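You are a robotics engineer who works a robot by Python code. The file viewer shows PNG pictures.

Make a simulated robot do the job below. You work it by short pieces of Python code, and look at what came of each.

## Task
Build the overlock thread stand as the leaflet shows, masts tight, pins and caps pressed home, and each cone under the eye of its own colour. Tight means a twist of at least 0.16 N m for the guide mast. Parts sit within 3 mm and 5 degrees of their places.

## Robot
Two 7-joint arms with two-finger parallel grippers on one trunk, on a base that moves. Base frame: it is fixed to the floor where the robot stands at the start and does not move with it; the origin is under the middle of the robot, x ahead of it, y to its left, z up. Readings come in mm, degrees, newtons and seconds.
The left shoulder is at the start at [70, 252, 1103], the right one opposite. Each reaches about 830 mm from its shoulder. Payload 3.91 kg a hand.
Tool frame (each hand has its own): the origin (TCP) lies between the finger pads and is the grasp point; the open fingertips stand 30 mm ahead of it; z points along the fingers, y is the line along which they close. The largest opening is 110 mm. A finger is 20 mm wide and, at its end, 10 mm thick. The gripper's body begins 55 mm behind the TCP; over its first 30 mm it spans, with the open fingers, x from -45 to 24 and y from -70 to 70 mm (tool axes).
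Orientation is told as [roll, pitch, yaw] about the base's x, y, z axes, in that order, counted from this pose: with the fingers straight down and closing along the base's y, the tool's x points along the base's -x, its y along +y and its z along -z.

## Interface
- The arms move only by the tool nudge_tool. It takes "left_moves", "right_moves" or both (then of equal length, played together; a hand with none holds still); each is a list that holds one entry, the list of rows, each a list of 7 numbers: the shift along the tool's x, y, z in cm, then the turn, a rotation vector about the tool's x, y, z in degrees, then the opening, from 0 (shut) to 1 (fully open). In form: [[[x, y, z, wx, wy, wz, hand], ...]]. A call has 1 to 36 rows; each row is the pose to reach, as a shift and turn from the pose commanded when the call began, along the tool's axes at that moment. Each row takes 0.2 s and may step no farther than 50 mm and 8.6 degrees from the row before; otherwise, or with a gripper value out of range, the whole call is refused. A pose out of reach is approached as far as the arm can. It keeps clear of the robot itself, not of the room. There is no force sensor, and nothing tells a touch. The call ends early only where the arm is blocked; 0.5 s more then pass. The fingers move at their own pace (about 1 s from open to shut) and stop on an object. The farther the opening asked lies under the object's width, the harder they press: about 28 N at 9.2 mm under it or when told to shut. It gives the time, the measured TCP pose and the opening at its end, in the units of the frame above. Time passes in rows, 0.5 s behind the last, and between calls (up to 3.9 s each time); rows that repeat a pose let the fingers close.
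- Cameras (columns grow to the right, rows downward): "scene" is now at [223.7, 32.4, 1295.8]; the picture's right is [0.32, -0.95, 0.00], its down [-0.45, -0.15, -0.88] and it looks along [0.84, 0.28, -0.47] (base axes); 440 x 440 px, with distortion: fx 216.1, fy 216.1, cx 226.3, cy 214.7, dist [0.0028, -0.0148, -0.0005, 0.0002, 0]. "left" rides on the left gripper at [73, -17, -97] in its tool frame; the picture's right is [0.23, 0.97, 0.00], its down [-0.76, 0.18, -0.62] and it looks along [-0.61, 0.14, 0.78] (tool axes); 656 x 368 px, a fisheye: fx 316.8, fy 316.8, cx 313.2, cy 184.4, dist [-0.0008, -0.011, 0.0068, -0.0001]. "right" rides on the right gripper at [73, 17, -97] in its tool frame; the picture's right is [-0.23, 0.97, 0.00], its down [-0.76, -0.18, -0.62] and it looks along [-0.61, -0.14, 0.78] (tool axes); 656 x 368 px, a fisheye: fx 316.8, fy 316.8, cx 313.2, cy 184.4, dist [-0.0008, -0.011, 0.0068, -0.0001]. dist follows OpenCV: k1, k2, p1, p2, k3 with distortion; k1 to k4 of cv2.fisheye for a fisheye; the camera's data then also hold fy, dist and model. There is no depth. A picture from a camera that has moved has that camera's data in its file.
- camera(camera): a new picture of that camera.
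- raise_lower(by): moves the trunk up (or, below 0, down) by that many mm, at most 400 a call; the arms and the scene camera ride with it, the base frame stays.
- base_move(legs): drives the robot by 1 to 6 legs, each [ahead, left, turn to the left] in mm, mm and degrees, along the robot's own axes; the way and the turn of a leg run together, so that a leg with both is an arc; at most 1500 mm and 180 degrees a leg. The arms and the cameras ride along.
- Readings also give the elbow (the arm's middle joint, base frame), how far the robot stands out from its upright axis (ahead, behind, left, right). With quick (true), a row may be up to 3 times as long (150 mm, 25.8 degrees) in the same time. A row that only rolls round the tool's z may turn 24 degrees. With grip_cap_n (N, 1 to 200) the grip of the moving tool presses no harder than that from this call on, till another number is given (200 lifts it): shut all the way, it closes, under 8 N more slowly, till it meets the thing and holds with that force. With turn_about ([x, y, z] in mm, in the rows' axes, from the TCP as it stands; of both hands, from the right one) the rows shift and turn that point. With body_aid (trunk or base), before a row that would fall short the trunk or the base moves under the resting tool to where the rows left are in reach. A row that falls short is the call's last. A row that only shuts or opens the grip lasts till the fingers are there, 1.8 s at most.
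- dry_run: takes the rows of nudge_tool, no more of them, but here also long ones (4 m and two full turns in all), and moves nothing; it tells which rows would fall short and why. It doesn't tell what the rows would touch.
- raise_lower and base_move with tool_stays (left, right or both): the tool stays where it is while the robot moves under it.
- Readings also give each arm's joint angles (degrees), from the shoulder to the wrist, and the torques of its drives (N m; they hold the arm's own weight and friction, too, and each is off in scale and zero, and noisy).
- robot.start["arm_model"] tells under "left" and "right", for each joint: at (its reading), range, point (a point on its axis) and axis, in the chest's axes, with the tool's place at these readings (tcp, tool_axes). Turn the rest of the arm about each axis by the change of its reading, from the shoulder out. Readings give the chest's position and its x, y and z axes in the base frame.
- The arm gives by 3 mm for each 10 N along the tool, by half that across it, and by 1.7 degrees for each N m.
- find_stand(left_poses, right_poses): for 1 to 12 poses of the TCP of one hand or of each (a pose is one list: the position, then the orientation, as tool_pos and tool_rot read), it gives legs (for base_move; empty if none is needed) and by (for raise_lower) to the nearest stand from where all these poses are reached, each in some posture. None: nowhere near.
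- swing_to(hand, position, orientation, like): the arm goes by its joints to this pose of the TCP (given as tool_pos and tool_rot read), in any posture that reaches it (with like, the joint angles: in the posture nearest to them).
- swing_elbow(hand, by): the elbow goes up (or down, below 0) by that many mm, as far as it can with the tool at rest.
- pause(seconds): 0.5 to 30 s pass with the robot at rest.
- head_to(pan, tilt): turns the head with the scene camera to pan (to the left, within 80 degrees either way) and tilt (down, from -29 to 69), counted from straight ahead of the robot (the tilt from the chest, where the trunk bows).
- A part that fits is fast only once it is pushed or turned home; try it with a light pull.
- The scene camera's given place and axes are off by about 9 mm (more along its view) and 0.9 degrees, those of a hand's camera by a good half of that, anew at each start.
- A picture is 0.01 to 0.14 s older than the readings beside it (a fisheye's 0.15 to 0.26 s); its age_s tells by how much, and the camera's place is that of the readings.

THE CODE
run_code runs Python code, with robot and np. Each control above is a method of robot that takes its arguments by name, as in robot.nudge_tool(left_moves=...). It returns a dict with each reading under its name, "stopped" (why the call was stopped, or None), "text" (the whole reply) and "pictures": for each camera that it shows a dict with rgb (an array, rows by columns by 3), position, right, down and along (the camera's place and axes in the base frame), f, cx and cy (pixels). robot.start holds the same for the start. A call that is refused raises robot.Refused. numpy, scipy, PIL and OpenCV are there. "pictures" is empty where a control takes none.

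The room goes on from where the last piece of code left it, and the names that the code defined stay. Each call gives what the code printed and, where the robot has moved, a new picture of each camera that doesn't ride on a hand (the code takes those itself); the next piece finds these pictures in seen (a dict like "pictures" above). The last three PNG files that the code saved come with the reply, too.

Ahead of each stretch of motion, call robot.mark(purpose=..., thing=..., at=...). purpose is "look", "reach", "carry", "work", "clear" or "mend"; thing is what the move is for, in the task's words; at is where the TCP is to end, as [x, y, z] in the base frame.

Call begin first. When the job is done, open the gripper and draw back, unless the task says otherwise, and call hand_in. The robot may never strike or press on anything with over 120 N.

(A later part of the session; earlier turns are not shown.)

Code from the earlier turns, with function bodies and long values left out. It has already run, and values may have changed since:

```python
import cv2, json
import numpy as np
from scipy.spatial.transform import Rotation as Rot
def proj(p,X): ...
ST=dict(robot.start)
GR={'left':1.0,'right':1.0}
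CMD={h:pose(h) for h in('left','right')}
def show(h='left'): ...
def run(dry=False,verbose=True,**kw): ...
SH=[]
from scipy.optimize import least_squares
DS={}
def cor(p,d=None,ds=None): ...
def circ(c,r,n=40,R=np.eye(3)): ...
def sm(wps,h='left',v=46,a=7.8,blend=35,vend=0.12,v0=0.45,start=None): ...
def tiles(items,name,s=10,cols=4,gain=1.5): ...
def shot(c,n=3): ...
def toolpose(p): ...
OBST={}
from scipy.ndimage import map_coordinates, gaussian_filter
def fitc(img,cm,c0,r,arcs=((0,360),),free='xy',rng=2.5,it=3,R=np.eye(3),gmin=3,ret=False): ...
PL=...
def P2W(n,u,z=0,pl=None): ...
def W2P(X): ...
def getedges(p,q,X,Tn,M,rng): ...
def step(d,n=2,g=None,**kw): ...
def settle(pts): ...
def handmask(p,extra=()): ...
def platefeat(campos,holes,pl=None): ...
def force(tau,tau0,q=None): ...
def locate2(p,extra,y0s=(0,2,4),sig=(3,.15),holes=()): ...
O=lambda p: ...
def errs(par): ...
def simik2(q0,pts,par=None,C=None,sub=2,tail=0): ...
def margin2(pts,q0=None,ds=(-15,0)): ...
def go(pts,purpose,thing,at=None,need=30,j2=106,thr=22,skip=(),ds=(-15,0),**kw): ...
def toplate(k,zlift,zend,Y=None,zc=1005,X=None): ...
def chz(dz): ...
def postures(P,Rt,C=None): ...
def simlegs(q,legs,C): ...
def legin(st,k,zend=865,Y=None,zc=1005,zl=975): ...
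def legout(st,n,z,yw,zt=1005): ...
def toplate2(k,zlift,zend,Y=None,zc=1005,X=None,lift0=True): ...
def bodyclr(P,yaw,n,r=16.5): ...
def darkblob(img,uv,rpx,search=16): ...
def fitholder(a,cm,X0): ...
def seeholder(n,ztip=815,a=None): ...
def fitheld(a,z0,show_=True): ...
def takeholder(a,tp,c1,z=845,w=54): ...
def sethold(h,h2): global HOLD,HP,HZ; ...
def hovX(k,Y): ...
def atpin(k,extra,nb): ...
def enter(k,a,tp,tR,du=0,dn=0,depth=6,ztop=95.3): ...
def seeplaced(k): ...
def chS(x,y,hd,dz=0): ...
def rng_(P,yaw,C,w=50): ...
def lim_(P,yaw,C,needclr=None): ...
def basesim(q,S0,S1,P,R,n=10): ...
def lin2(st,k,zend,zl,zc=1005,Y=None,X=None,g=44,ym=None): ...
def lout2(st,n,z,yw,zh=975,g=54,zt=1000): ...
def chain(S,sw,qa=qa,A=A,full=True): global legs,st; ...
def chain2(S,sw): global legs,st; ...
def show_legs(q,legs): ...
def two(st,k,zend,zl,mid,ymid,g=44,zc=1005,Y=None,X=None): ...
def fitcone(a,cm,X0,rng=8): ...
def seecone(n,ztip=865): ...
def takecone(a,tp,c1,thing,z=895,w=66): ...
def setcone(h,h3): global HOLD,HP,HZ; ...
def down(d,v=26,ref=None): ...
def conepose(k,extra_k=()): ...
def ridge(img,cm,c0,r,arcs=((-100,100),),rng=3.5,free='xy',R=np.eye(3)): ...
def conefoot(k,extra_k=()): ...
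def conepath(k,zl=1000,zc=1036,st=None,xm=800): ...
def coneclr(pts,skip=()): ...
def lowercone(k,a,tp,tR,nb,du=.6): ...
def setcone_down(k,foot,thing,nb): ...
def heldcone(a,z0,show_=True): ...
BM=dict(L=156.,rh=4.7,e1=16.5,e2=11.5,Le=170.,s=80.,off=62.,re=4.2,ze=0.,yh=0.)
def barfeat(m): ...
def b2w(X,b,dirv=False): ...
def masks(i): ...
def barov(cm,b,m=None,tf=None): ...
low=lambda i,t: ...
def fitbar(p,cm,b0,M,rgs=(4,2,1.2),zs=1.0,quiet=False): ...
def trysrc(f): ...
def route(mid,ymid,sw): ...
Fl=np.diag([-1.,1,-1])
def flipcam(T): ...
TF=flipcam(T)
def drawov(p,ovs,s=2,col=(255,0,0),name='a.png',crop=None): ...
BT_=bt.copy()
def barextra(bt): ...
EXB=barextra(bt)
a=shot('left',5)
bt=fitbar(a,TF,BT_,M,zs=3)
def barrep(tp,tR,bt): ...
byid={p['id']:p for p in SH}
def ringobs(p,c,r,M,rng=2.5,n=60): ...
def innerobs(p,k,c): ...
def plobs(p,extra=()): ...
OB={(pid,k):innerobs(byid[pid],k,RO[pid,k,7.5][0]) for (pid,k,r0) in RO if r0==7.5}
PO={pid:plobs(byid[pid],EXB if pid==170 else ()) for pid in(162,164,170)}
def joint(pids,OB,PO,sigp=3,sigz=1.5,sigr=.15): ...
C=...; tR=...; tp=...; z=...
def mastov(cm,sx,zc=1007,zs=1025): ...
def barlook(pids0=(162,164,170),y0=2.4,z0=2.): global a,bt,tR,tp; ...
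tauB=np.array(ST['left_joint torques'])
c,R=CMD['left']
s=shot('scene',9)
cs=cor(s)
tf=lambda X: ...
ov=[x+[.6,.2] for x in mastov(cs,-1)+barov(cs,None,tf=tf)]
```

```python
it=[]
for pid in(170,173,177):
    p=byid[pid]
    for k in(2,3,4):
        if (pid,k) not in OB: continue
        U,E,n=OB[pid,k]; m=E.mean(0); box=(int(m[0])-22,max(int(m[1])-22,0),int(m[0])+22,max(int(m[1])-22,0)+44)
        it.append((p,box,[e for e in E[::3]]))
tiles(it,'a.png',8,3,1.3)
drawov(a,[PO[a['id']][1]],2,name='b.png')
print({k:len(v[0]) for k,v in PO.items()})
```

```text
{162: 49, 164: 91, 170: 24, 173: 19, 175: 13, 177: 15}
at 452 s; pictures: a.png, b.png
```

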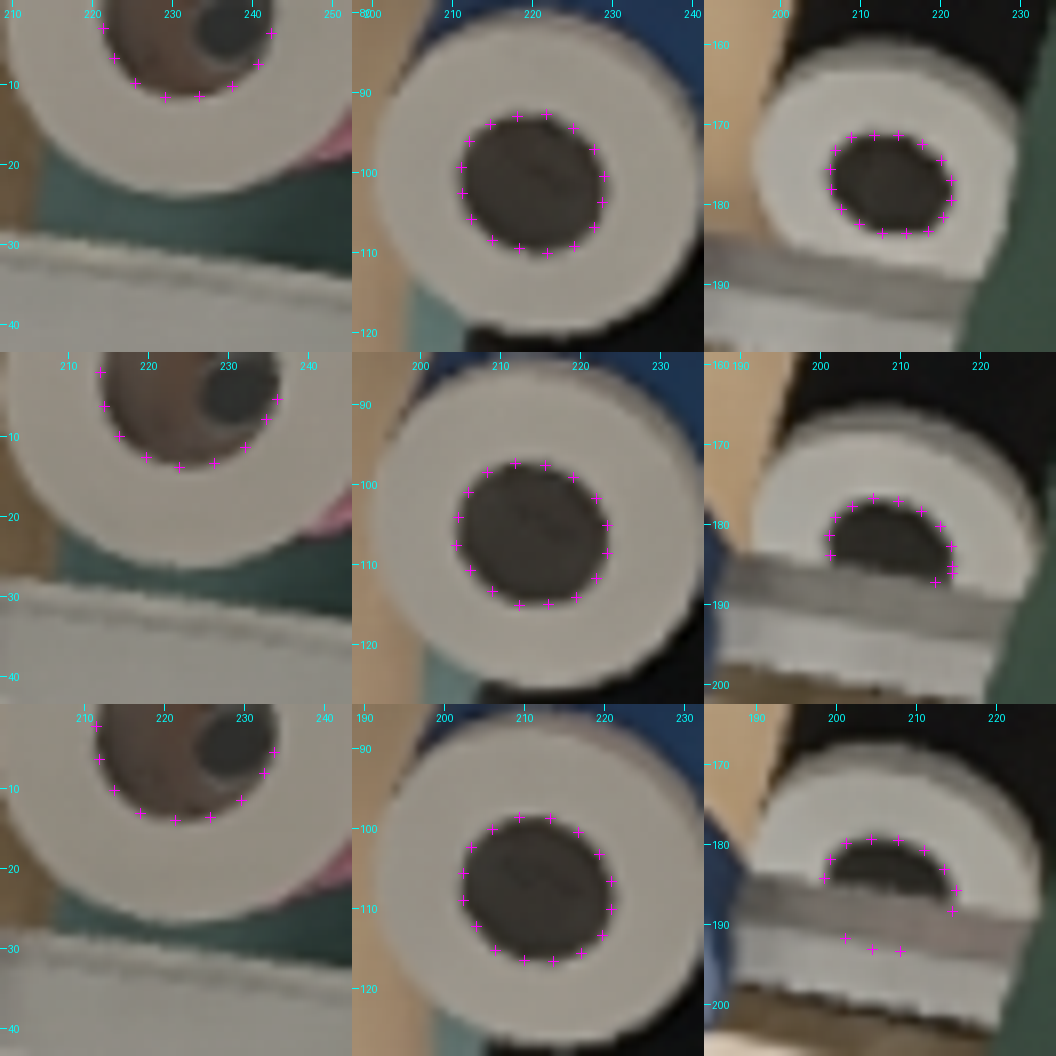

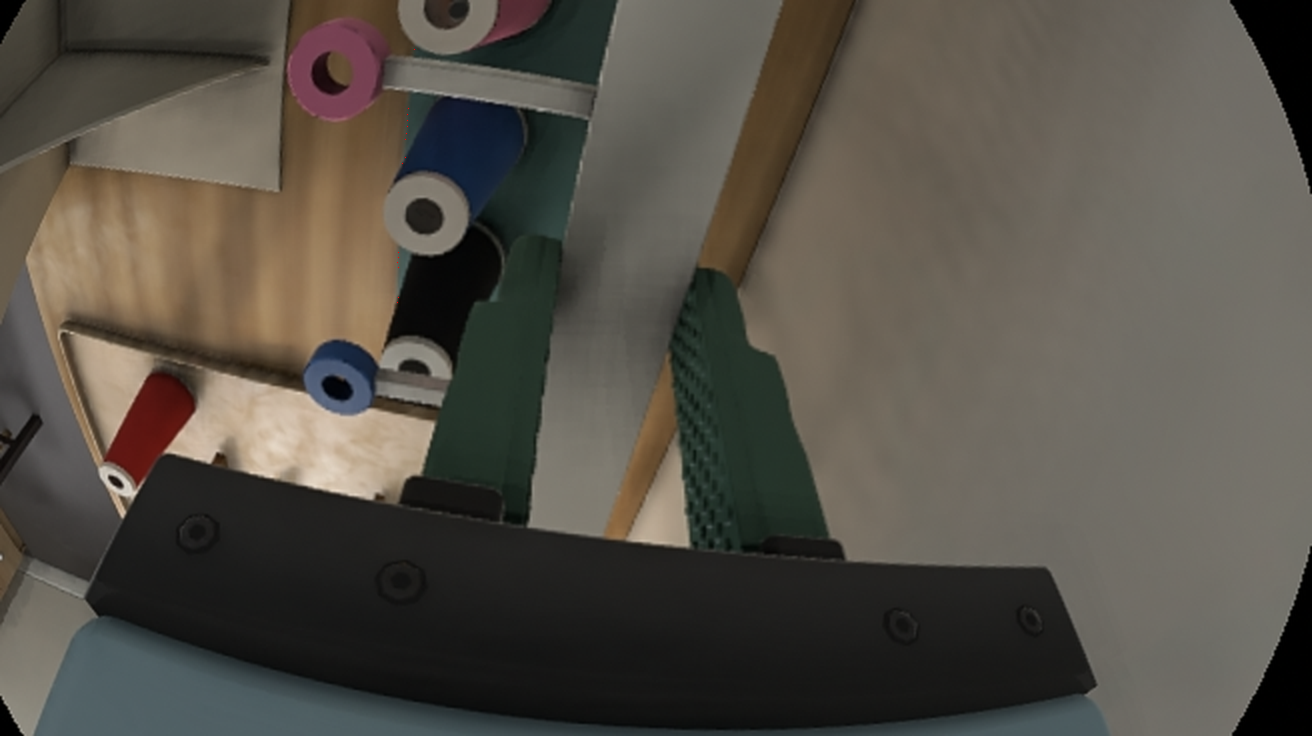

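```python
def cleanOB():
    for (pid,k),(U,E,n) in list(OB.items()):
        if pid>=170 and k==4:
            g=E[:,1]<(183.0+(E[:,0]-200)*0.13); OB[pid,k]=(U[g],E[g],n[g])
cleanOB()
def joint(pids,OB,PO,sigp=3,sigz=1.5,sigr=.15,quiet=False):
    OB={k:v for k,v in OB.items() if k[0] in pids and len(v[0])>5}
    ks=sorted({k for _,k in OB}); keys=list(OB)
    def un(x):
        D={pid:x[6*i:6*i+6] for i,pid in enumerate(pids)}; j=6*len(pids)
        C={k:x[j+2*i:j+2*i+2] for i,k in enumerate(ks)}; j+=2*len(ks)
        return D,C,x[j],dict(zip(keys,x[j+1:]))
    def f(x):
        D,C,z,Rr=un(x); o=[]
        for pid in pids:
            q=cor(byid[pid],ds=D[pid]); X,E,n=PO[pid]; o.append(((proj(q,X)-E)*n).sum(1)/.6)
            o.append((D[pid]-[0,2,0,0,0,0])/[sigp,sigp,sigz,sigr,sigr,sigr])
            for (pp,k),(U,E,n) in OB.items():
                if pp==pid: o.append(((proj(q,P2W(C[k][0],(2.5-k)*80+C[k][1],z)+Rr[pp,k]*U)-E)*n).sum(1)/.5)
        o.append(np.concatenate([C[k] for k in ks])/1.5); o.append([(z-112)/2]); o.append((np.array(list(Rr.values()))-7.85)/.12)
        return np.concatenate(o)
    x0=np.r_[np.concatenate([[0,2.5,0,0,0,0] for p in pids]),np.zeros(2*len(ks)),112,np.full(len(keys),7.9)]
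    s=least_squares(f,x0); s=least_squares(f,s.x,loss='soft_l1'); D,C,z,Rr=un(s.x)
    if not quiet:
        for i,pid in enumerate(pids): print(pid,D[pid].round(2))
        print({k:v.round(2).tolist() for k,v in C.items()},'z',round(z,2),'cost',round(s.cost,1),{k:round(v,2) for k,v in Rr.items()})
    return D,C,z
pids=[162,164,170,173,175,177]
D,C,z=joint(pids,OB,PO,sigz=2)
for pid in pids[2:]:
    DS[pid]=D[pid]; tp,tR=toolpose(byid[pid]); barrep(tp,tR,bt)
s=shot('scene',9); cs=cor(s); tf=lambda X: tp+(b2w(X,bt)@Fl)@tR.T
ov=[x+[.6,.2] for x in mastov(cs,-1)+barov(cs,None,tf=tf)]
tiles([(s,(14,258,66,304),None),(s,(14,258,66,304),ov)],'s.png',14,2,1.2)
```

```text
162 [-0.33  2.21  0.6  -0.06 -0.02  0.07]
164 [ 0.13  2.01 -0.47  0.08 -0.04  0.12]
170 [ 0.18  2.86  2.99 -0.05  0.03  0.04]
173 [-1.39  3.48  1.   -0.01 -0.1   0.08]
175 [ 0.42  3.48 -0.32  0.08  0.05  0.06]
177 [ 0.78  2.68 -0.76  0.07  0.16  0.03]
{1: [-0.13, 0.24], 2: [-0.27, 0.67], 3: [0.41, -0.24], 4: [-0.62, 0.81]} z 113.45 cost 46.7 {(164, 3): np.float64(7.88), (164, 4): np.float64(7.88), (162, 1): np.float64(7.83), (162, 4): np.float64(7.87), (170, 2): np.float64(7.82), (170, 3): np.float64(7.71), (170, 4): np.float64(7.67), (173, 2): np.float64(7.84), (173, 3): np.float64(7.81), (173, 4): np.float64(7.77), (175, 2): np.float64(7.85), (175, 3): np.float64(7.8), (175, 4): np.float64(7.82), (177, 2): np.float64(7.89), (177, 3): np.float64(7.76), (177, 4): np.float64(7.81)}
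  holeL [ 60.33 156.49 221.2 ] holeR [  60.36 -155.51  220.83] mid [ 60.34   0.49 221.01] rpy [  0.29   0.07 -84.58]
  holeL [ 63.03 156.9  212.52] holeR [  62.89 -155.1   211.76] mid [ 62.96   0.9  212.14] rpy [  0.37   0.14 -84.61]
  holeL [ 63.73 156.57 208.38] holeR [  63.62 -155.43  208.06] mid [ 63.67   0.57 208.22] rpy [  0.66   0.06 -84.61]
  holeL [ 63.81 156.6  208.52] holeR [  63.92 -155.4   207.86] mid [ 63.86   0.6  208.19] rpy [  0.38   0.12 -84.57]
at 452 s; pictures: s.png
```

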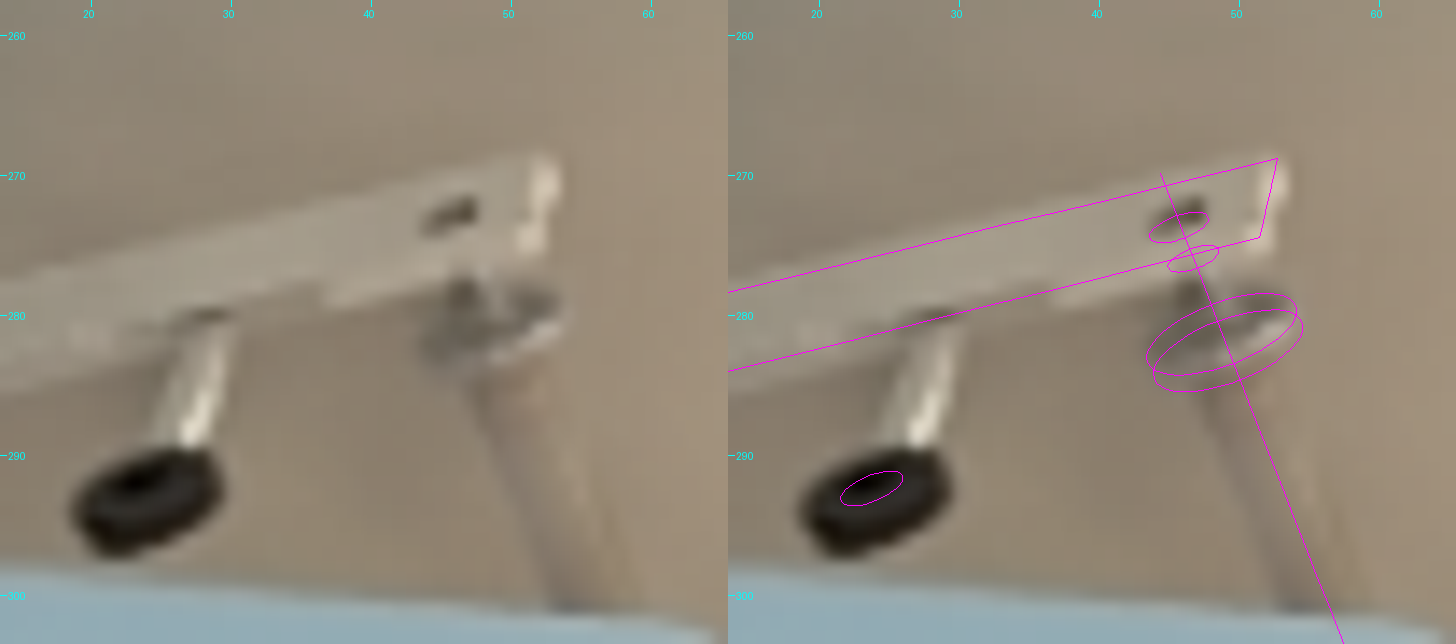

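```python
def barlook(pids0=(162,164,170,173),y0=2.8,z0=0.5,scene=True):
    global a,bt,tp,tR,s
    a=shot('left',5); pid=a['id']; byid[pid]=a
    bt=fitbar(a,TF,BT_,handmask(a),zs=3)
    DS[pid]=np.array([0,y0,z0,0,0,.06])
    for k in(2,3,4):
        c,E,rms=fitc(a['rgb'],cor(a),P2W(C[k][0],(2.5-k)*80+C[k][1],z),7.8,free='xy',rng=3.5,ret=True)
        if rms<.25 and len(E)>40: OB[pid,k]=innerobs(a,k,c)
    cleanOB()
    q=cor(a); X,Tn=platefeat(q['position'],()); E,n,ok=getedges(a,q,X,Tn,handmask(a,EXB),2.5); res=((proj(q,X[ok])-E[ok])*n[ok]).sum(1); g=np.abs(res-np.median(res))<.8
    PO[pid]=(X[ok][g],E[ok][g],n[ok][g])
    D_,C_,z_=joint(list(pids0)+[pid],OB,PO,sigz=2,quiet=True); DS[pid]=D_[pid]; print('  ds',DS[pid].round(2),[k for k in OB if k[0]==pid]); tp,tR=toolpose(a); barrep(tp,tR,bt)
    s=shot('scene',7); cs=cor(s); tf=lambda X: tp+(b2w(X,bt)@Fl)@tR.T
    ov=[x+[.6,.2] for x in mastov(cs,-1)+barov(cs,None,tf=tf)]
    tiles([(s,(14,258,66,304),None),(s,(14,258,66,304),ov)],'s.png',12,2,1.2)
r=step([-2.0,-0.7,0],3)
print(force(ST['left_joint torques'],tauB))
barlook()
```

```text
left t 453.2 pos [ 883.7  742.1 1052.6] rot [  0.4   0.2 -84.7] w 27.2 | meas-cmd [ 1.39 -1.22  2.6 ] [ 0.24 -0.38 -0.03] | stopped None
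   q [69.6, 135.9, -95.9, 76.1, 126.4, -67.0, -80.5] elbow [591.4, 739.7, 1345.5] tau [-7.73, 11.59, 5.53, -5.11, -0.16, 0.16, 0.01]
[-0.39 -0.09  0.37]
  bar [ -1.39  -2.97 -23.17   0.13] {'hole': 0, 'eye': 40, 'e1': 21, 'e2': 8, 'end': 0} med 0.26
  ds [0.85 2.65 0.05 0.08 0.01 0.12] [(180, 2), (180, 3), (180, 4)]
  holeL [ 62.46 156.09 206.89] holeR [  62.71 -155.9   205.21] mid [ 62.58   0.09 206.05] rpy [  0.37   0.31 -84.56]
at 453 s; pictures: scene, s.png
```

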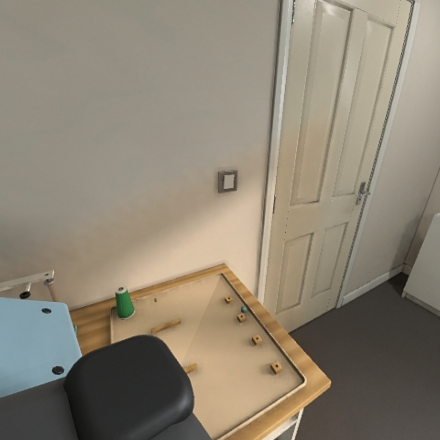

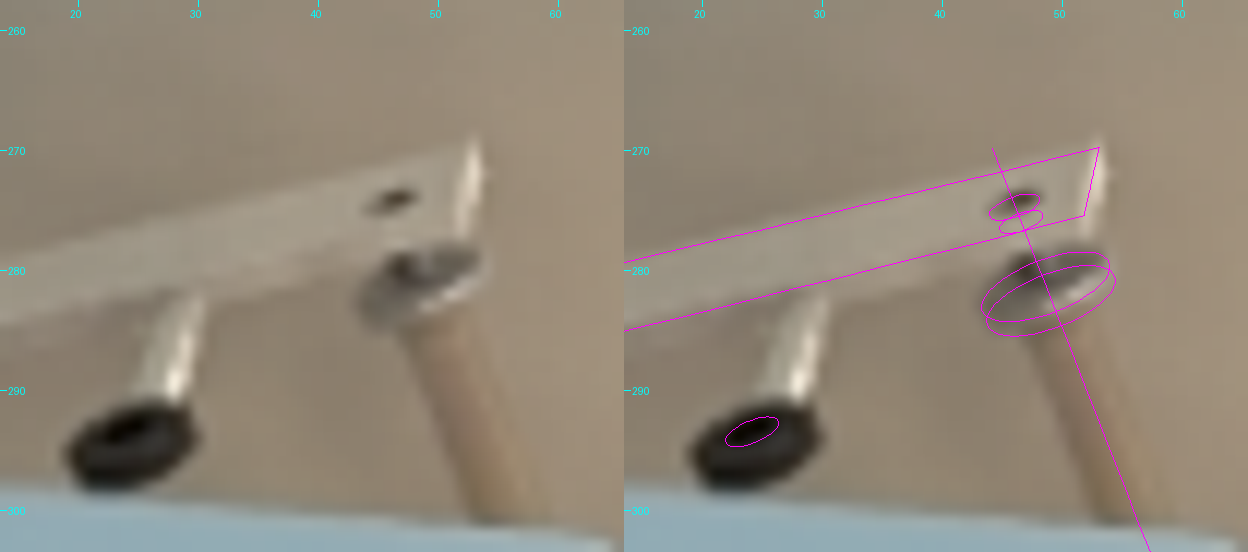

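```python
robot.mark(purpose='carry',thing='guide bar',at=[883.7,745,1037])
F,e=down([0,0,-17.0],v=7); show()
barlook()
```

```text
F [ 0.34  0.22 -7.81] short by 3.6 z 1039.2 None
left t 454.4 pos [ 883.4  743.1 1039.2] rot [  0.5   0.1 -84.6] w 27.2 | meas-cmd [ 1.09 -0.22  6.2 ] [ 0.15 -0.49  0.07] | stopped None
   q [70.9, 135.0, -97.7, 76.1, 125.9, -65.6, -80.3] elbow [591.9, 742.6, 1339.4] tau [-6.58, 8.85, 3.76, -4.16, -0.2, 0.1, 0.01]
  bar [ -1.28  -3.02 -23.23   0.07] {'hole': 0, 'eye': 40, 'e1': 22, 'e2': 8, 'end': 0} med 0.24
  ds [-0.31  2.37 -0.27  0.02  0.08  0.07] [(182, 2), (182, 3), (182, 4)]
  holeL [ 61.53 155.81 191.99] holeR [  61.35 -156.19  191.04] mid [ 61.44  -0.19 191.52] rpy [  0.35   0.17 -84.57]
at 454 s; pictures: scene, s.png
```

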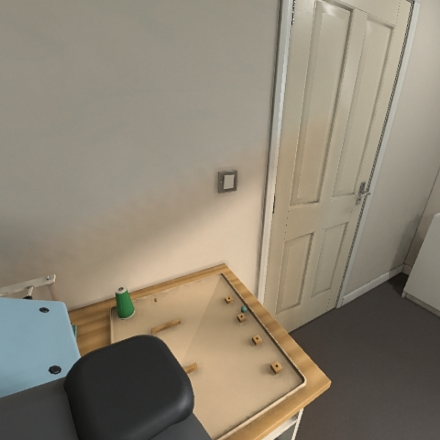

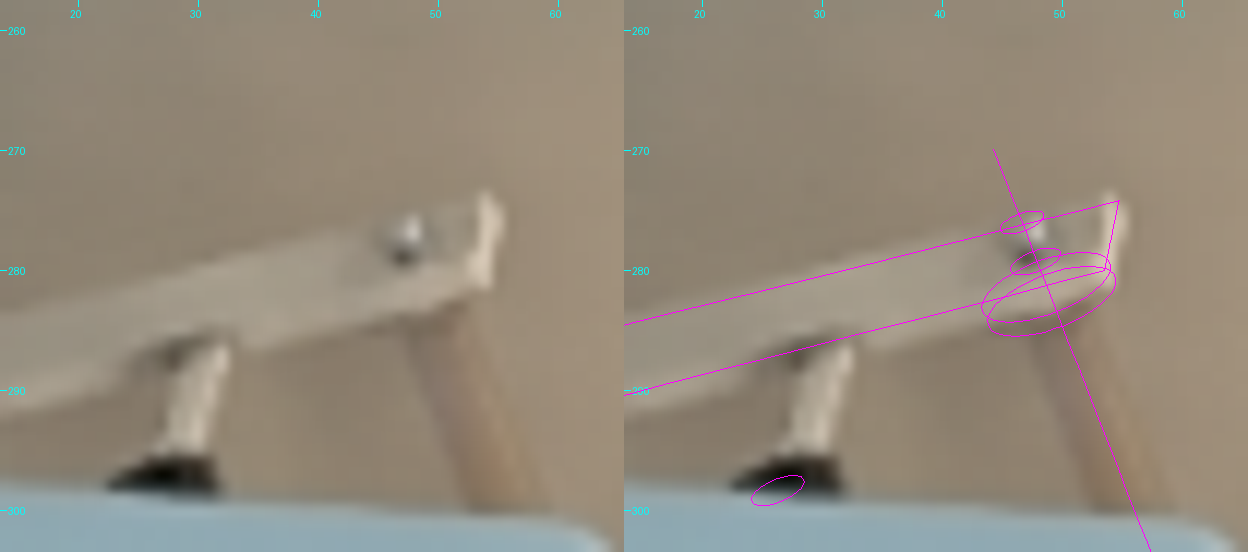

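```python
it=[]
for pid in(165,166,167):
    p=byid[pid] if pid in byid else [x for x in SH if x['id']==pid][0]; byid[pid]=p
    cm=cor(p); uv=proj(cm,np.array([[698,323,812.]])); uv=np.ravel(uv); box=(int(uv[0])-28,int(uv[1])-28,int(uv[0])+28,int(uv[1])+28)
    it.append((p,box,[proj(cm,circ([698,323,zz],9.5)) for zz in(804.5,820)]))
tiles(it,'a.png',8,3,1.2)
q0=np.array(ST['left_joint angles']); c,R=CMD['left']
mL=P2W(62.2,156.2); mR=P2W(62.2,-156.2)
for y1 in(-60,-30,0):
  for y2,m_ in((5,mL),(40,mL)):
    A=sm([(c+[0,0,1],None,44,5),(c+[0,0,45],None,44,30),(np.array([850,480,1075.]),None,44),(np.array([698,323,930.]),y1,44),(np.array([698,323,870.]),y1,44)],blend=60)
    Dn=sm([(np.array([698,323,838.]),None,None)],start=A[-1][:2])
    B=sm([(np.array([698,323,900.]),None,None),(np.array([800,400,1080.]),(y1+y2)/2,None),(np.array([m_[0]-10,m_[1]-100,1080.]),y2,None),(np.array([m_[0],m_[1],1068.]),y2,None)],start=Dn[-1][:2],blend=60)
    print(y1,y2); show_legs(q0,[('out',A),('down',Dn),('back',B)])
```

```text
-60 5
   out rows 17 clr 129 J2>101 lim [72, 9, 21, 36, 46] end [  4. 102. -26. 119.  81. -50.  44.]
   down rows 1 clr 93 J2>94 lim [69, 53, 28, 89, 61] end [  1.  94. -22. 116.  75. -54.  44.]
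   back rows 19 clr 118 J2>99 lim [70, 3, 23, 31, 36] end [  81.  132. -110.   41.  133.  -79.  -20.]
-60 40
   out rows 17 clr 129 J2>101 lim [72, 9, 21, 36, 46] end [  4. 102. -26. 119.  81. -50.  44.]
   down rows 1 clr 93 J2>94 lim [69, 53, 28, 89, 61] end [  1.  94. -22. 116.  75. -54.  44.]
   back rows 21 clr 118 J2>99 lim [70, 3, 23, 28, 36] end [  80.  132. -112.   41.  135.  -79.   14.]
-30 5
   out rows 18 clr 168 J2>111 lim [58, 9, 21, 36, 46] end [-10. 112. -19. 119.  85. -39.  76.]
   down rows 1 clr 146 J2>106 lim [49, 41, 28, 84, 75] end [-19. 106. -11. 116.  80. -40.  78.]
   back rows 19 clr 160 J2>109 lim [55, 3, 23, 34, 35] end [  82.  132. -109.   41.  130.  -80.  -20.]
-30 40
   out rows 18 clr 168 J2>111 lim [58, 9, 21, 36, 46] end [-10. 112. -19. 119.  85. -39.  76.]
   down rows 1 clr 146 J2>106 lim [49, 41, 28, 84, 75] end [-19. 106. -11. 116.  80. -40.  78.]
   back rows 19 clr 160 J2>109 lim [55, 3, 23, 29, 36] end [  80.  132. -111.   41.  134.  -79.   14.]
0 5
   out rows 21 clr 173 J2>123 lim [49, 9, 21, 36, 46] end [-19. 124. -20. 119.  91. -25. 107.]
   down rows 1 clr 191 J2>120 lim [41, 26, 28, 79, 90] end [-27. 121. -14. 116.  85. -25. 112.]
   back rows 19 clr 161 J2>121 lim [47, 3, 23, 36, 34] end [  83.  133. -107.   41.  128.  -81.  -19.]
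0 40
   out rows 21 clr 173 J2>123 lim [49, 9, 21, 36, 46] end [-19. 124. -20. 119.  91. -25. 107.]
   down rows 1 clr 191 J2>120 lim [41, 26, 28, 79, 90] end [-27. 121. -14. 116.  85. -25. 112.]
   back rows 19 clr 164 J2>121 lim [47, 3, 23, 31, 36] end [  81.  132. -110.   41.  133.  -79.   15.]
at 454 s; pictures: a.png
```

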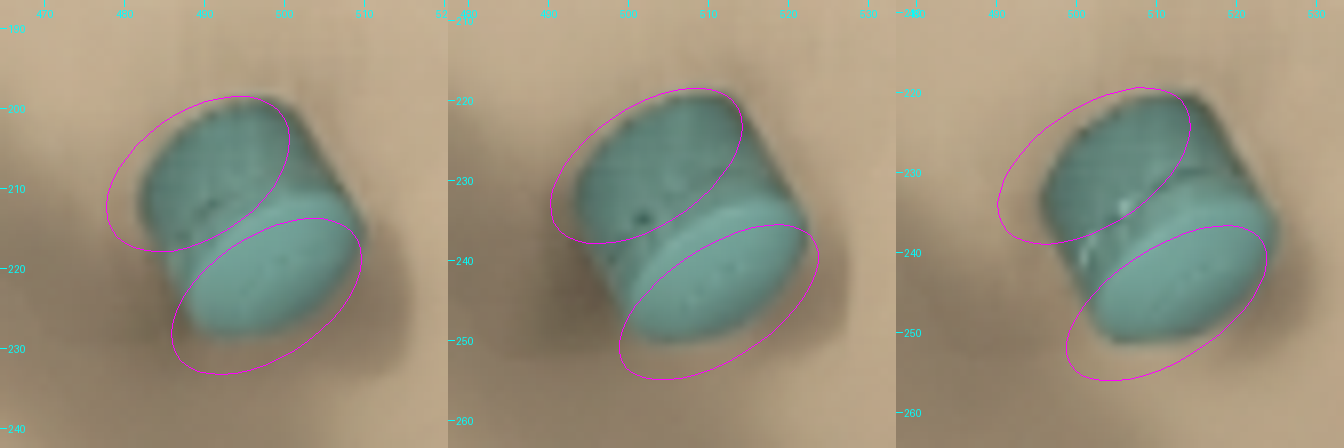

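```python
OBST['barA']=(*P2W(62,0)[:2],1016,20)
c,R=CMD['left']
robot.mark(purpose='clear',thing='guide bar',at=[883.5,744,1080])
r=run(left=[(c+[0,0,2.5],R,44/110)])
c,R=CMD['left']
A=settle(sm([(c+[0,0,50],None,44,30),(np.array([850,480,1080.]),-55,42),(np.array([697.2,323.5,935.]),0,40),(np.array([697.2,323.5,868.]),0,40)],blend=50))
ok=go(A,'reach','first green cap',at=[697.5,324.5,839],skip=('barA',))
a=shot('left',5); byid[a['id']]=a
drawov(a,[proj(cor(a),circ([697.5,324.5,zz],8.7)) for zz in(804.5,817)],2,name='a.png')
```

```text
left t 455.2 pos [ 882.   742.7 1039. ] rot [  0.5   0.1 -84.6] w 44.1 | meas-cmd [-0.31 -0.62  3.5 ] [ 0.15 -0.49  0.07] | stopped None
   q [70.9, 135.3, -97.6, 76.4, 125.8, -65.6, -80.2] elbow [591.2, 739.2, 1337.3] tau [-7.89, 10.25, 5.36, -5.36, -0.15, 0.15, 0.04]
  margins [(160, 109, 83), (182, 133, 117)]
rows 19 err 0.0 q [-31. 143. -25. 119. 138.  -4.  71.] elbow [ 664.  358. 1363.] {'leaf_arm': (182, 0)}
left t 459.4 pos [697.3 323.2 869.4] rot [ 0.3 -0.1 -0.3] w 41.3 | meas-cmd [ 0.1 -0.3  1.4] [ 0.3 -0.1 -0.3] | stopped None
   q [-25.8, 133.6, -21.5, 118.6, 100.1, -14.4, 103.7] elbow [687.1, 408.2, 1355.3] tau [10.04, 8.04, 1.55, -2.36, -0.02, 0.09, -0.04]
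at 459 s; pictures: scene, a.png
```

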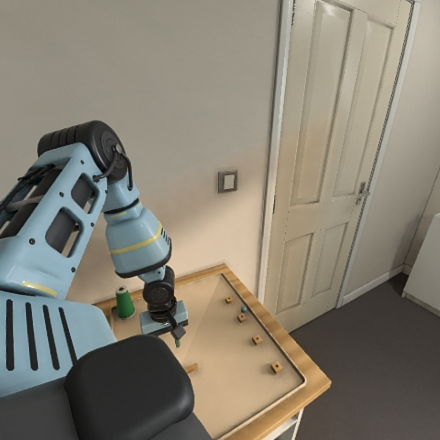

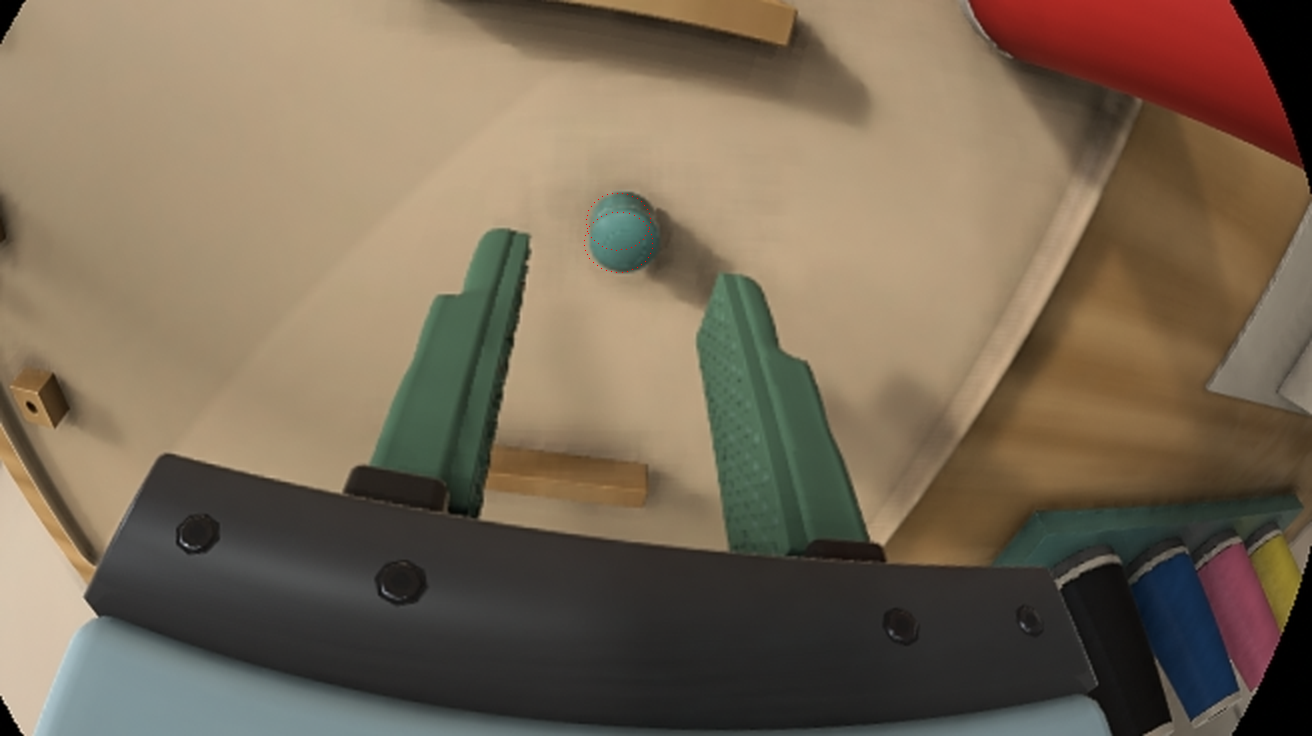

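```python
def cylsil(cm,c,r,h,n=48,ch=1.2,ax=None):
    # silhouette sample points (3D) of an upright cylinder with small top chamfer
    th=np.linspace(0,2*np.pi,n,endpoint=False); U=np.stack([np.cos(th),np.sin(th),0*th],1); zz=np.array([0,0,1.]) if ax is None else ax
    X=np.vstack([c+r*U,c+r*U+zz*(h-ch),c+(r-ch)*U+zz*h]); uv=proj(cm,X)
    return uv[cv2.convexHull(uv.astype(np.float32),returnPoints=False).ravel()]
def sdist(poly,P):
    cnt=poly.astype(np.float32).reshape(-1,1,2); return np.array([cv2.pointPolygonTest(cnt,(float(u),float(v)),True) for u,v in P])
def sdist(poly,P):
    A=poly; B=np.roll(poly,-1,0); d=B-A; L=np.linalg.norm(d,axis=1); g=L>1e-6; A,d,L=A[g],d[g],L[g]; nn=np.stack([d[:,1],-d[:,0]],1)/L[:,None]
    if ((A-poly.mean(0))*nn).sum(1).mean()<0: nn=-nn
    return ((P[:,None,:]-A[None])*nn[None]).sum(2).max(1)
def tealedge(p,uv0,rad=34,M=None):
    I=gaussian_filter(p['rgb'].astype(float),(.5,.5,0)); t=(I[...,2]+I[...,1])/2-I[...,0]; t=t/(I.sum(2)/3+10)
    P=[]; inn=np.median(map_coordinates(t,[uv0[1]+np.array([-2,0,2,0,0]),uv0[0]+np.array([0,0,0,2,-2])],order=1))
    for th in np.radians(np.arange(0,360,6)):
        rr=np.arange(2,rad,.2); u=uv0[0]+rr*np.cos(th); v=uv0[1]+rr*np.sin(th); f=map_coordinates(t,[v,u],order=1,mode='nearest')
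        k=np.argmax(f<0.0)
        if k<12 or k+12>=len(f): continue
        lv=(f[k-12]+f[k+12])/2; j=k-12+np.argmax(f[k-12:k+13]<lv)
        if M is not None and M[int(round(v[j])),int(round(u[j]))]: continue
        P.append((u[j],v[j]))
    return np.array(P)
obs=[]
for pid in(165,166,a['id']):
    p=byid[pid]; uv=np.ravel(proj(cor(p),np.array([[697.5,325,811.]]))); obs.append((p,tealedge(p,uv)))
def f(x):
    return np.concatenate([sdist(cylsil(cor(p),np.array([x[2+2*i],x[3+2*i],804.5]),x[0],x[1]),P) for i,(p,P) in enumerate(obs)])
s_=least_squares(f,[8.7,13]+[697.5,325]*3,loss='cauchy',f_scale=.4,diff_step=1e-4); print(s_.x.round(2),np.median(np.abs(s_.fun)))
x=s_.x; it=[]
for i,(p,P) in enumerate(obs):
    m=P.mean(0); S=cylsil(cor(p),np.array([x[2+2*i],x[3+2*i],804.5]),x[0],x[1]); it.append((p,(int(m[0])-28,int(m[1])-28,int(m[0])+28,int(m[1])+28),[np.vstack([S,S[:1]])]))
tiles(it,'a.png',8,3,1.2); print(toolpose(a)[0])
```

```text
[  8.65  13.54 697.32 325.46 697.77 324.37 697.06 325.74] 0.15896270123736822
[697.64 323.91 869.14]
at 459 s; pictures: a.png
```

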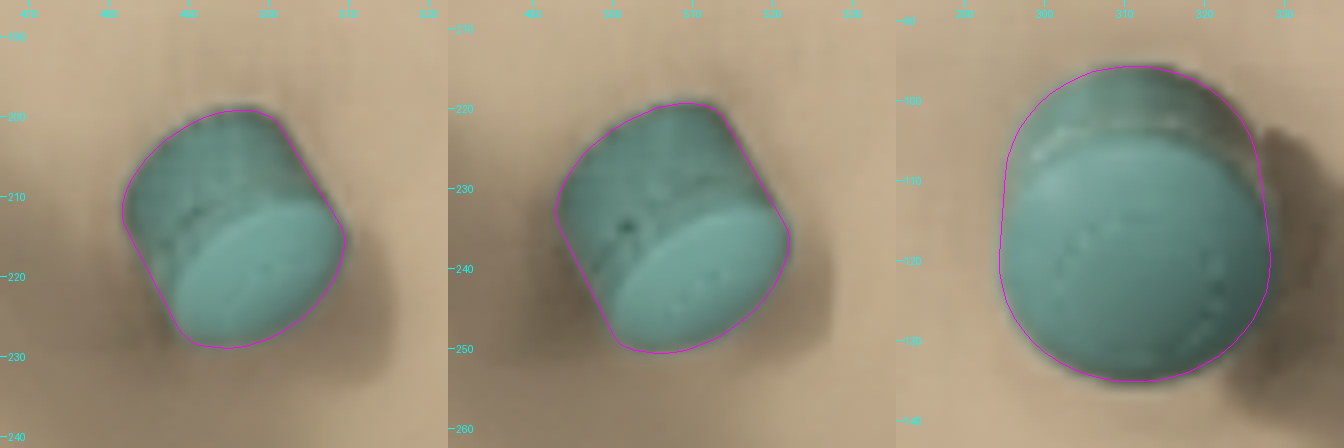

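```python
robot.mark(purpose='reach',thing='first green cap',at=[697.1,325.7,838.5])
c,R=CMD['left']; c2=c+[-0.5,2.0,-30.3]
pts=settle(sm([(c+[-.5,2.0,-10],None,36,14),(c2,None,30,22)],vend=.15,blend=3))
r=run(left=pts+[(c2,R,6/110)])
a=shot('left',5); byid[a['id']]=a
def capin(p,x0=(0,0,-34),quiet=False,name='a.png'):
    M=handmask(p); uv=np.ravel(proj(TF,np.array([[x0[0],x0[1],x0[2]+9.]]))); P=tealedge(p,uv,M=M)
    s_=least_squares(lambda x:np.r_[sdist(cylsil(TF,x,8.65,13.54),P),(x[2]-x0[2])/3],x0,loss='cauchy',f_scale=.4,diff_step=None,x_scale=1)
    S=cylsil(TF,s_.x,8.65,13.54); print('  cap in hand',s_.x.round(2),len(P),np.median(np.abs(s_.fun)).round(2))
    if name: tiles([(p,(270,100,360,200),None),(p,(270,100,360,200),[np.vstack([S,S[:1]])]+list(P))],name,7,2,1.2)
    return s_.x
cp=capin(a)
```

```text
left t 461.0 pos [699.  325.3 838.6] rot [ 0.3 -0.1 -0.3] w 17.3 | meas-cmd [ 2.3 -0.2  0.9] [ 0.3 -0.1 -0.3] | stopped None
   q [-31.7, 129.4, -17.0, 115.9, 88.5, -15.5, 113.3] elbow [702.4, 410.1, 1326.6] tau [9.55, 7.99, 1.51, -1.94, -0.06, 0.14, 0.0]
  cap in hand [ -0.86   0.1  -34.91] 30 0.22
at 461 s; pictures: scene, a.png
```

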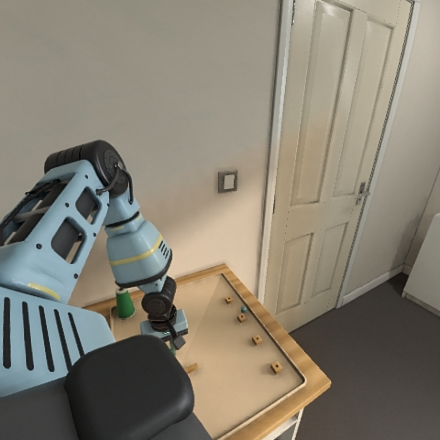

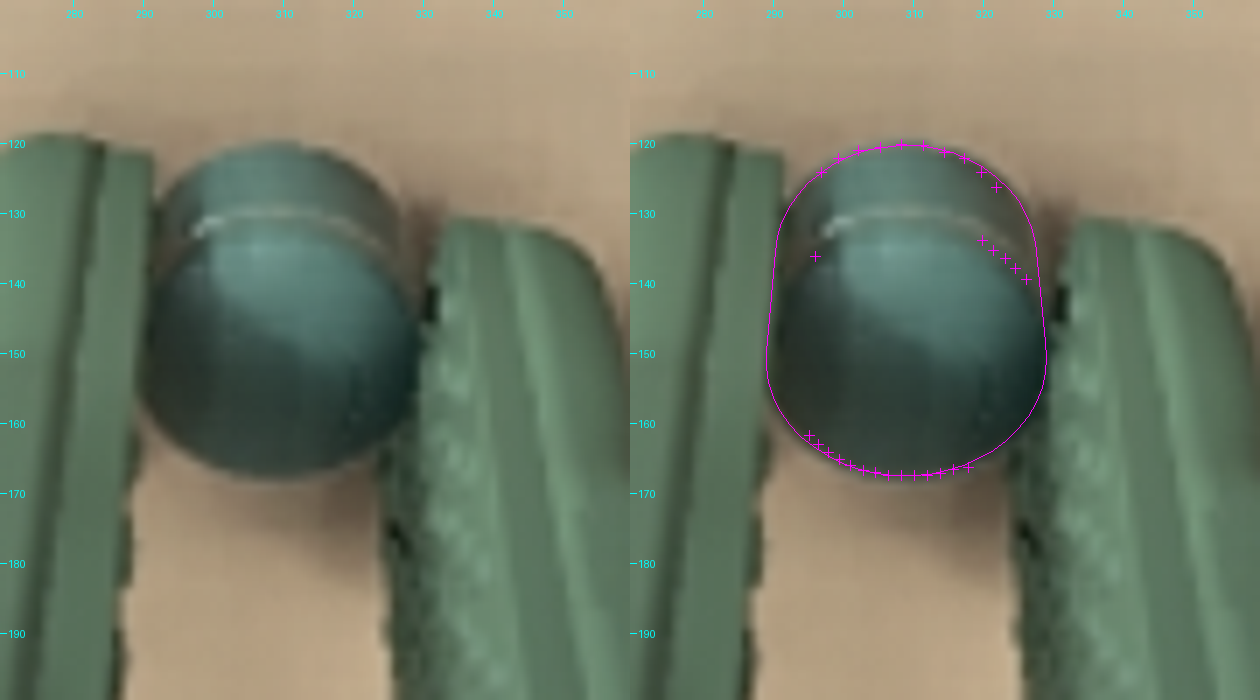

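```python
cp=np.array([-1.2,0.1,-34.4])
c,R=CMD['left']; yw=5.5
off=Rot.from_euler('z',yw,degrees=True).as_matrix()@np.array([cp[0],cp[1],0])
tg=mL-off; tg[2]=1025+22+34.4-1.5; tg[:2]+=(-0.8,-2.5); print(tg)
B=settle(sm([(c+[0,0,60],None,None,35),(np.array([790,400,1085.]),3,None),(np.array([tg[0]-6,tg[1]-90,1092.]),yw,None),(tg,yw,None)],blend=60))
show_legs(np.array(ST['left_joint angles']),[('B',B)])
ok=go(B,'carry','first green cap',at=[867.3,902.9,1050],skip=('barA',))
if ok:
    a=shot('left',5); byid[a['id']]=a
    drawov(a,mastov(cor(a),1)[2:3]+barov(cor(a),[*P2W(62.2,0)[:2],1015,PL['ang']-90]),2,name='a.png')
```

```text
[ 866.49  900.42 1079.9 ]
   B rows 21 clr 166 J2>128 lim [41, 3, 22, 37, 33] end [  82.  133. -105.   42.  127.  -82.  -18.]
  margins [(166, 122, 127), (167, 128, 127)]
rows 21 err 0.0 q [  80.  133. -107.   42.  130.  -81.  -19.] elbow [ 596.  754. 1299.] {'leaf_arm': (169, 20)}
left t 465.6 pos [ 868.3  901.1 1083.7] rot [-0.1 -0.2  5.2] w 17.0 | meas-cmd [1.81 0.68 3.8 ] [-0.08 -0.21 -0.3 ] | stopped None
   q [83.7, 133.2, -102.6, 41.0, 123.7, -83.5, -17.7] elbow [596.6, 758.0, 1288.1] tau [-10.94, 7.89, 3.81, -5.08, -0.13, 0.1, -0.04]
at 466 s; pictures: scene, a.png
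```

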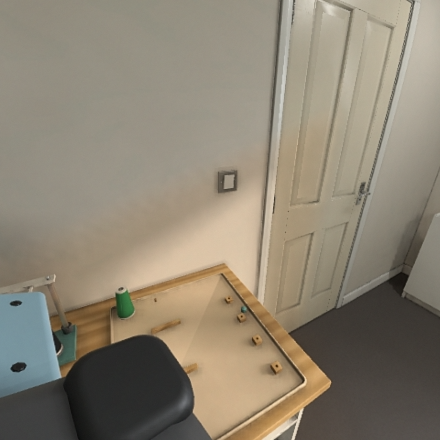

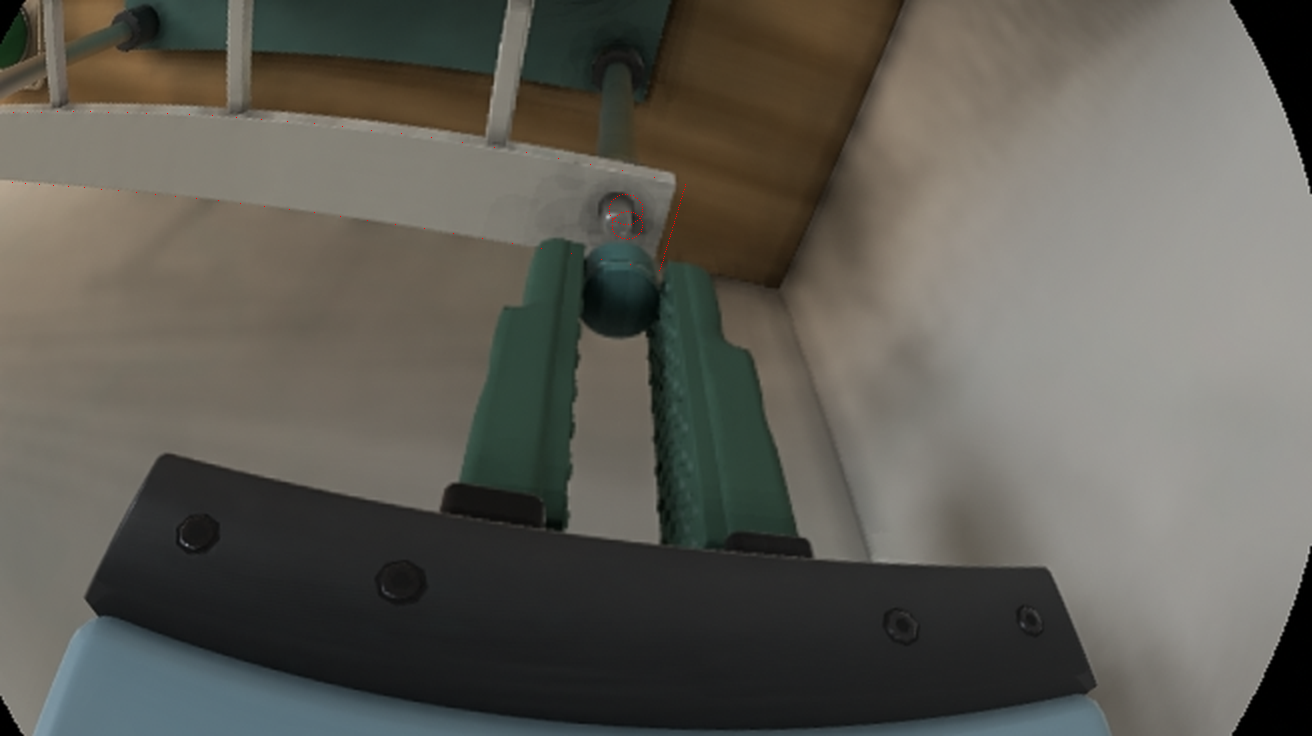

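```python
def capextra(cp): 
    return [np.vstack([circ(cp+[0,0,zz],9.3) for zz in(0,15)])@Fl]
bW=np.array([*P2W(62.2,0)[:2],1015,PL['ang']-90])
def barfeat2(campos,zt=0):
    # bar edges in bar frame as seen from campos (bar frame): far/near top edges, near bottom edge, ends
    F=[]; xs=np.linspace(-166,166,111)
    for y,zz,nm in((BM['e1'],0,'e1'),(-BM['e2'],0,'e2')):
        g=np.ones(len(xs),bool) if nm=='e1' else np.min(np.abs(xs[:,None]-np.array([-120,-40,40,120])),1)>7
        F.append((np.stack([xs[g],0*xs[g]+y,0*xs[g]+zz],1),np.tile([1.,0,0],(g.sum(),1)),[nm]*g.sum()))
    ys=np.linspace(-9,14,12)
    for sx in(-1,1):
        if sx*campos[0]<BM['Le']: F.append((np.stack([0*ys+sx*BM['Le'],ys,0*ys],1),np.tile([0,1.,0],(len(ys),1)),['end']*len(ys)))
    return np.vstack([f[0] for f in F]),np.vstack([f[1] for f in F]),np.concatenate([f[2] for f in F])
def w2b(X,b): return (np.array(X)-b[:3])@Rot.from_euler('z',b[3],degrees=True).as_matrix()
def fitbar2(p,b0,M,zs=1.5,rgs=(5,2,1.2),use=('e1','e2','end')):
    cm=cor(p); b=np.array(b0,float); X,Tn,nm=barfeat2(w2b(cm['position'],b))
    for rg in rgs:
        E,n,ok=getedges(p,cm,b2w(X,b),b2w(Tn,b,True),M,rg); ok&=np.isin(nm,use)
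        s_=least_squares(lambda x:np.r_[((proj(cm,b2w(X[ok],x))-E[ok])*n[ok]).sum(1)/.4,(x[2]-b0[2])/zs,(x[3]-b0[3])/.3],b,loss='cauchy'); b=s_.x
    print('  bar',b.round(2),{k:int((nm[ok]==k).sum()) for k in('e1','e2','end')},'med %.2f'%(np.median(np.abs(s_.fun))*.4)); return b,E[ok]
M=handmask(a,capextra(cp))
tp,tR=locate2(a,capextra(cp)+[ (np.vstack([b2w(np.array([[x,y,zz] for x in(x0,x0+40) for y in(-12,18) for zz in(0,-7)],float),bW)])-toolpose(a)[0])@toolpose(a)[1] for x0 in(-170,-130,-90,-50)])
print(W2P(tp+tR@(Fl@cp)))
b2,E2=fitbar2(a,bW,M); print(W2P(b2[:3]),b2[3]+90-PL['ang'])
cm=cor(a); sp=[proj(cm,circ([*mL[:2],zz],4)) for zz in(1015,1025)]
tiles([(a,(275,75,355,175),None),(a,(275,75,355,175),sp+barov(cm,b2))],'a.png',8,2,1.3)
drawov(a,[a['E'],E2],2,name='b.png')
```

```text
locate2 186 n 99 [-0.54  2.15 -0.93  0.01  0.01  0.19]
[ 63.18 156.75 231.35]
  bar [ 874.04  744.36 1026.81  -84.48] {'e1': 63, 'e2': 55, 'end': 11} med 0.17
[ 54.84  -2.37 210.13] -0.005722365789666561
at 466 s; pictures: a.png, b.png
```

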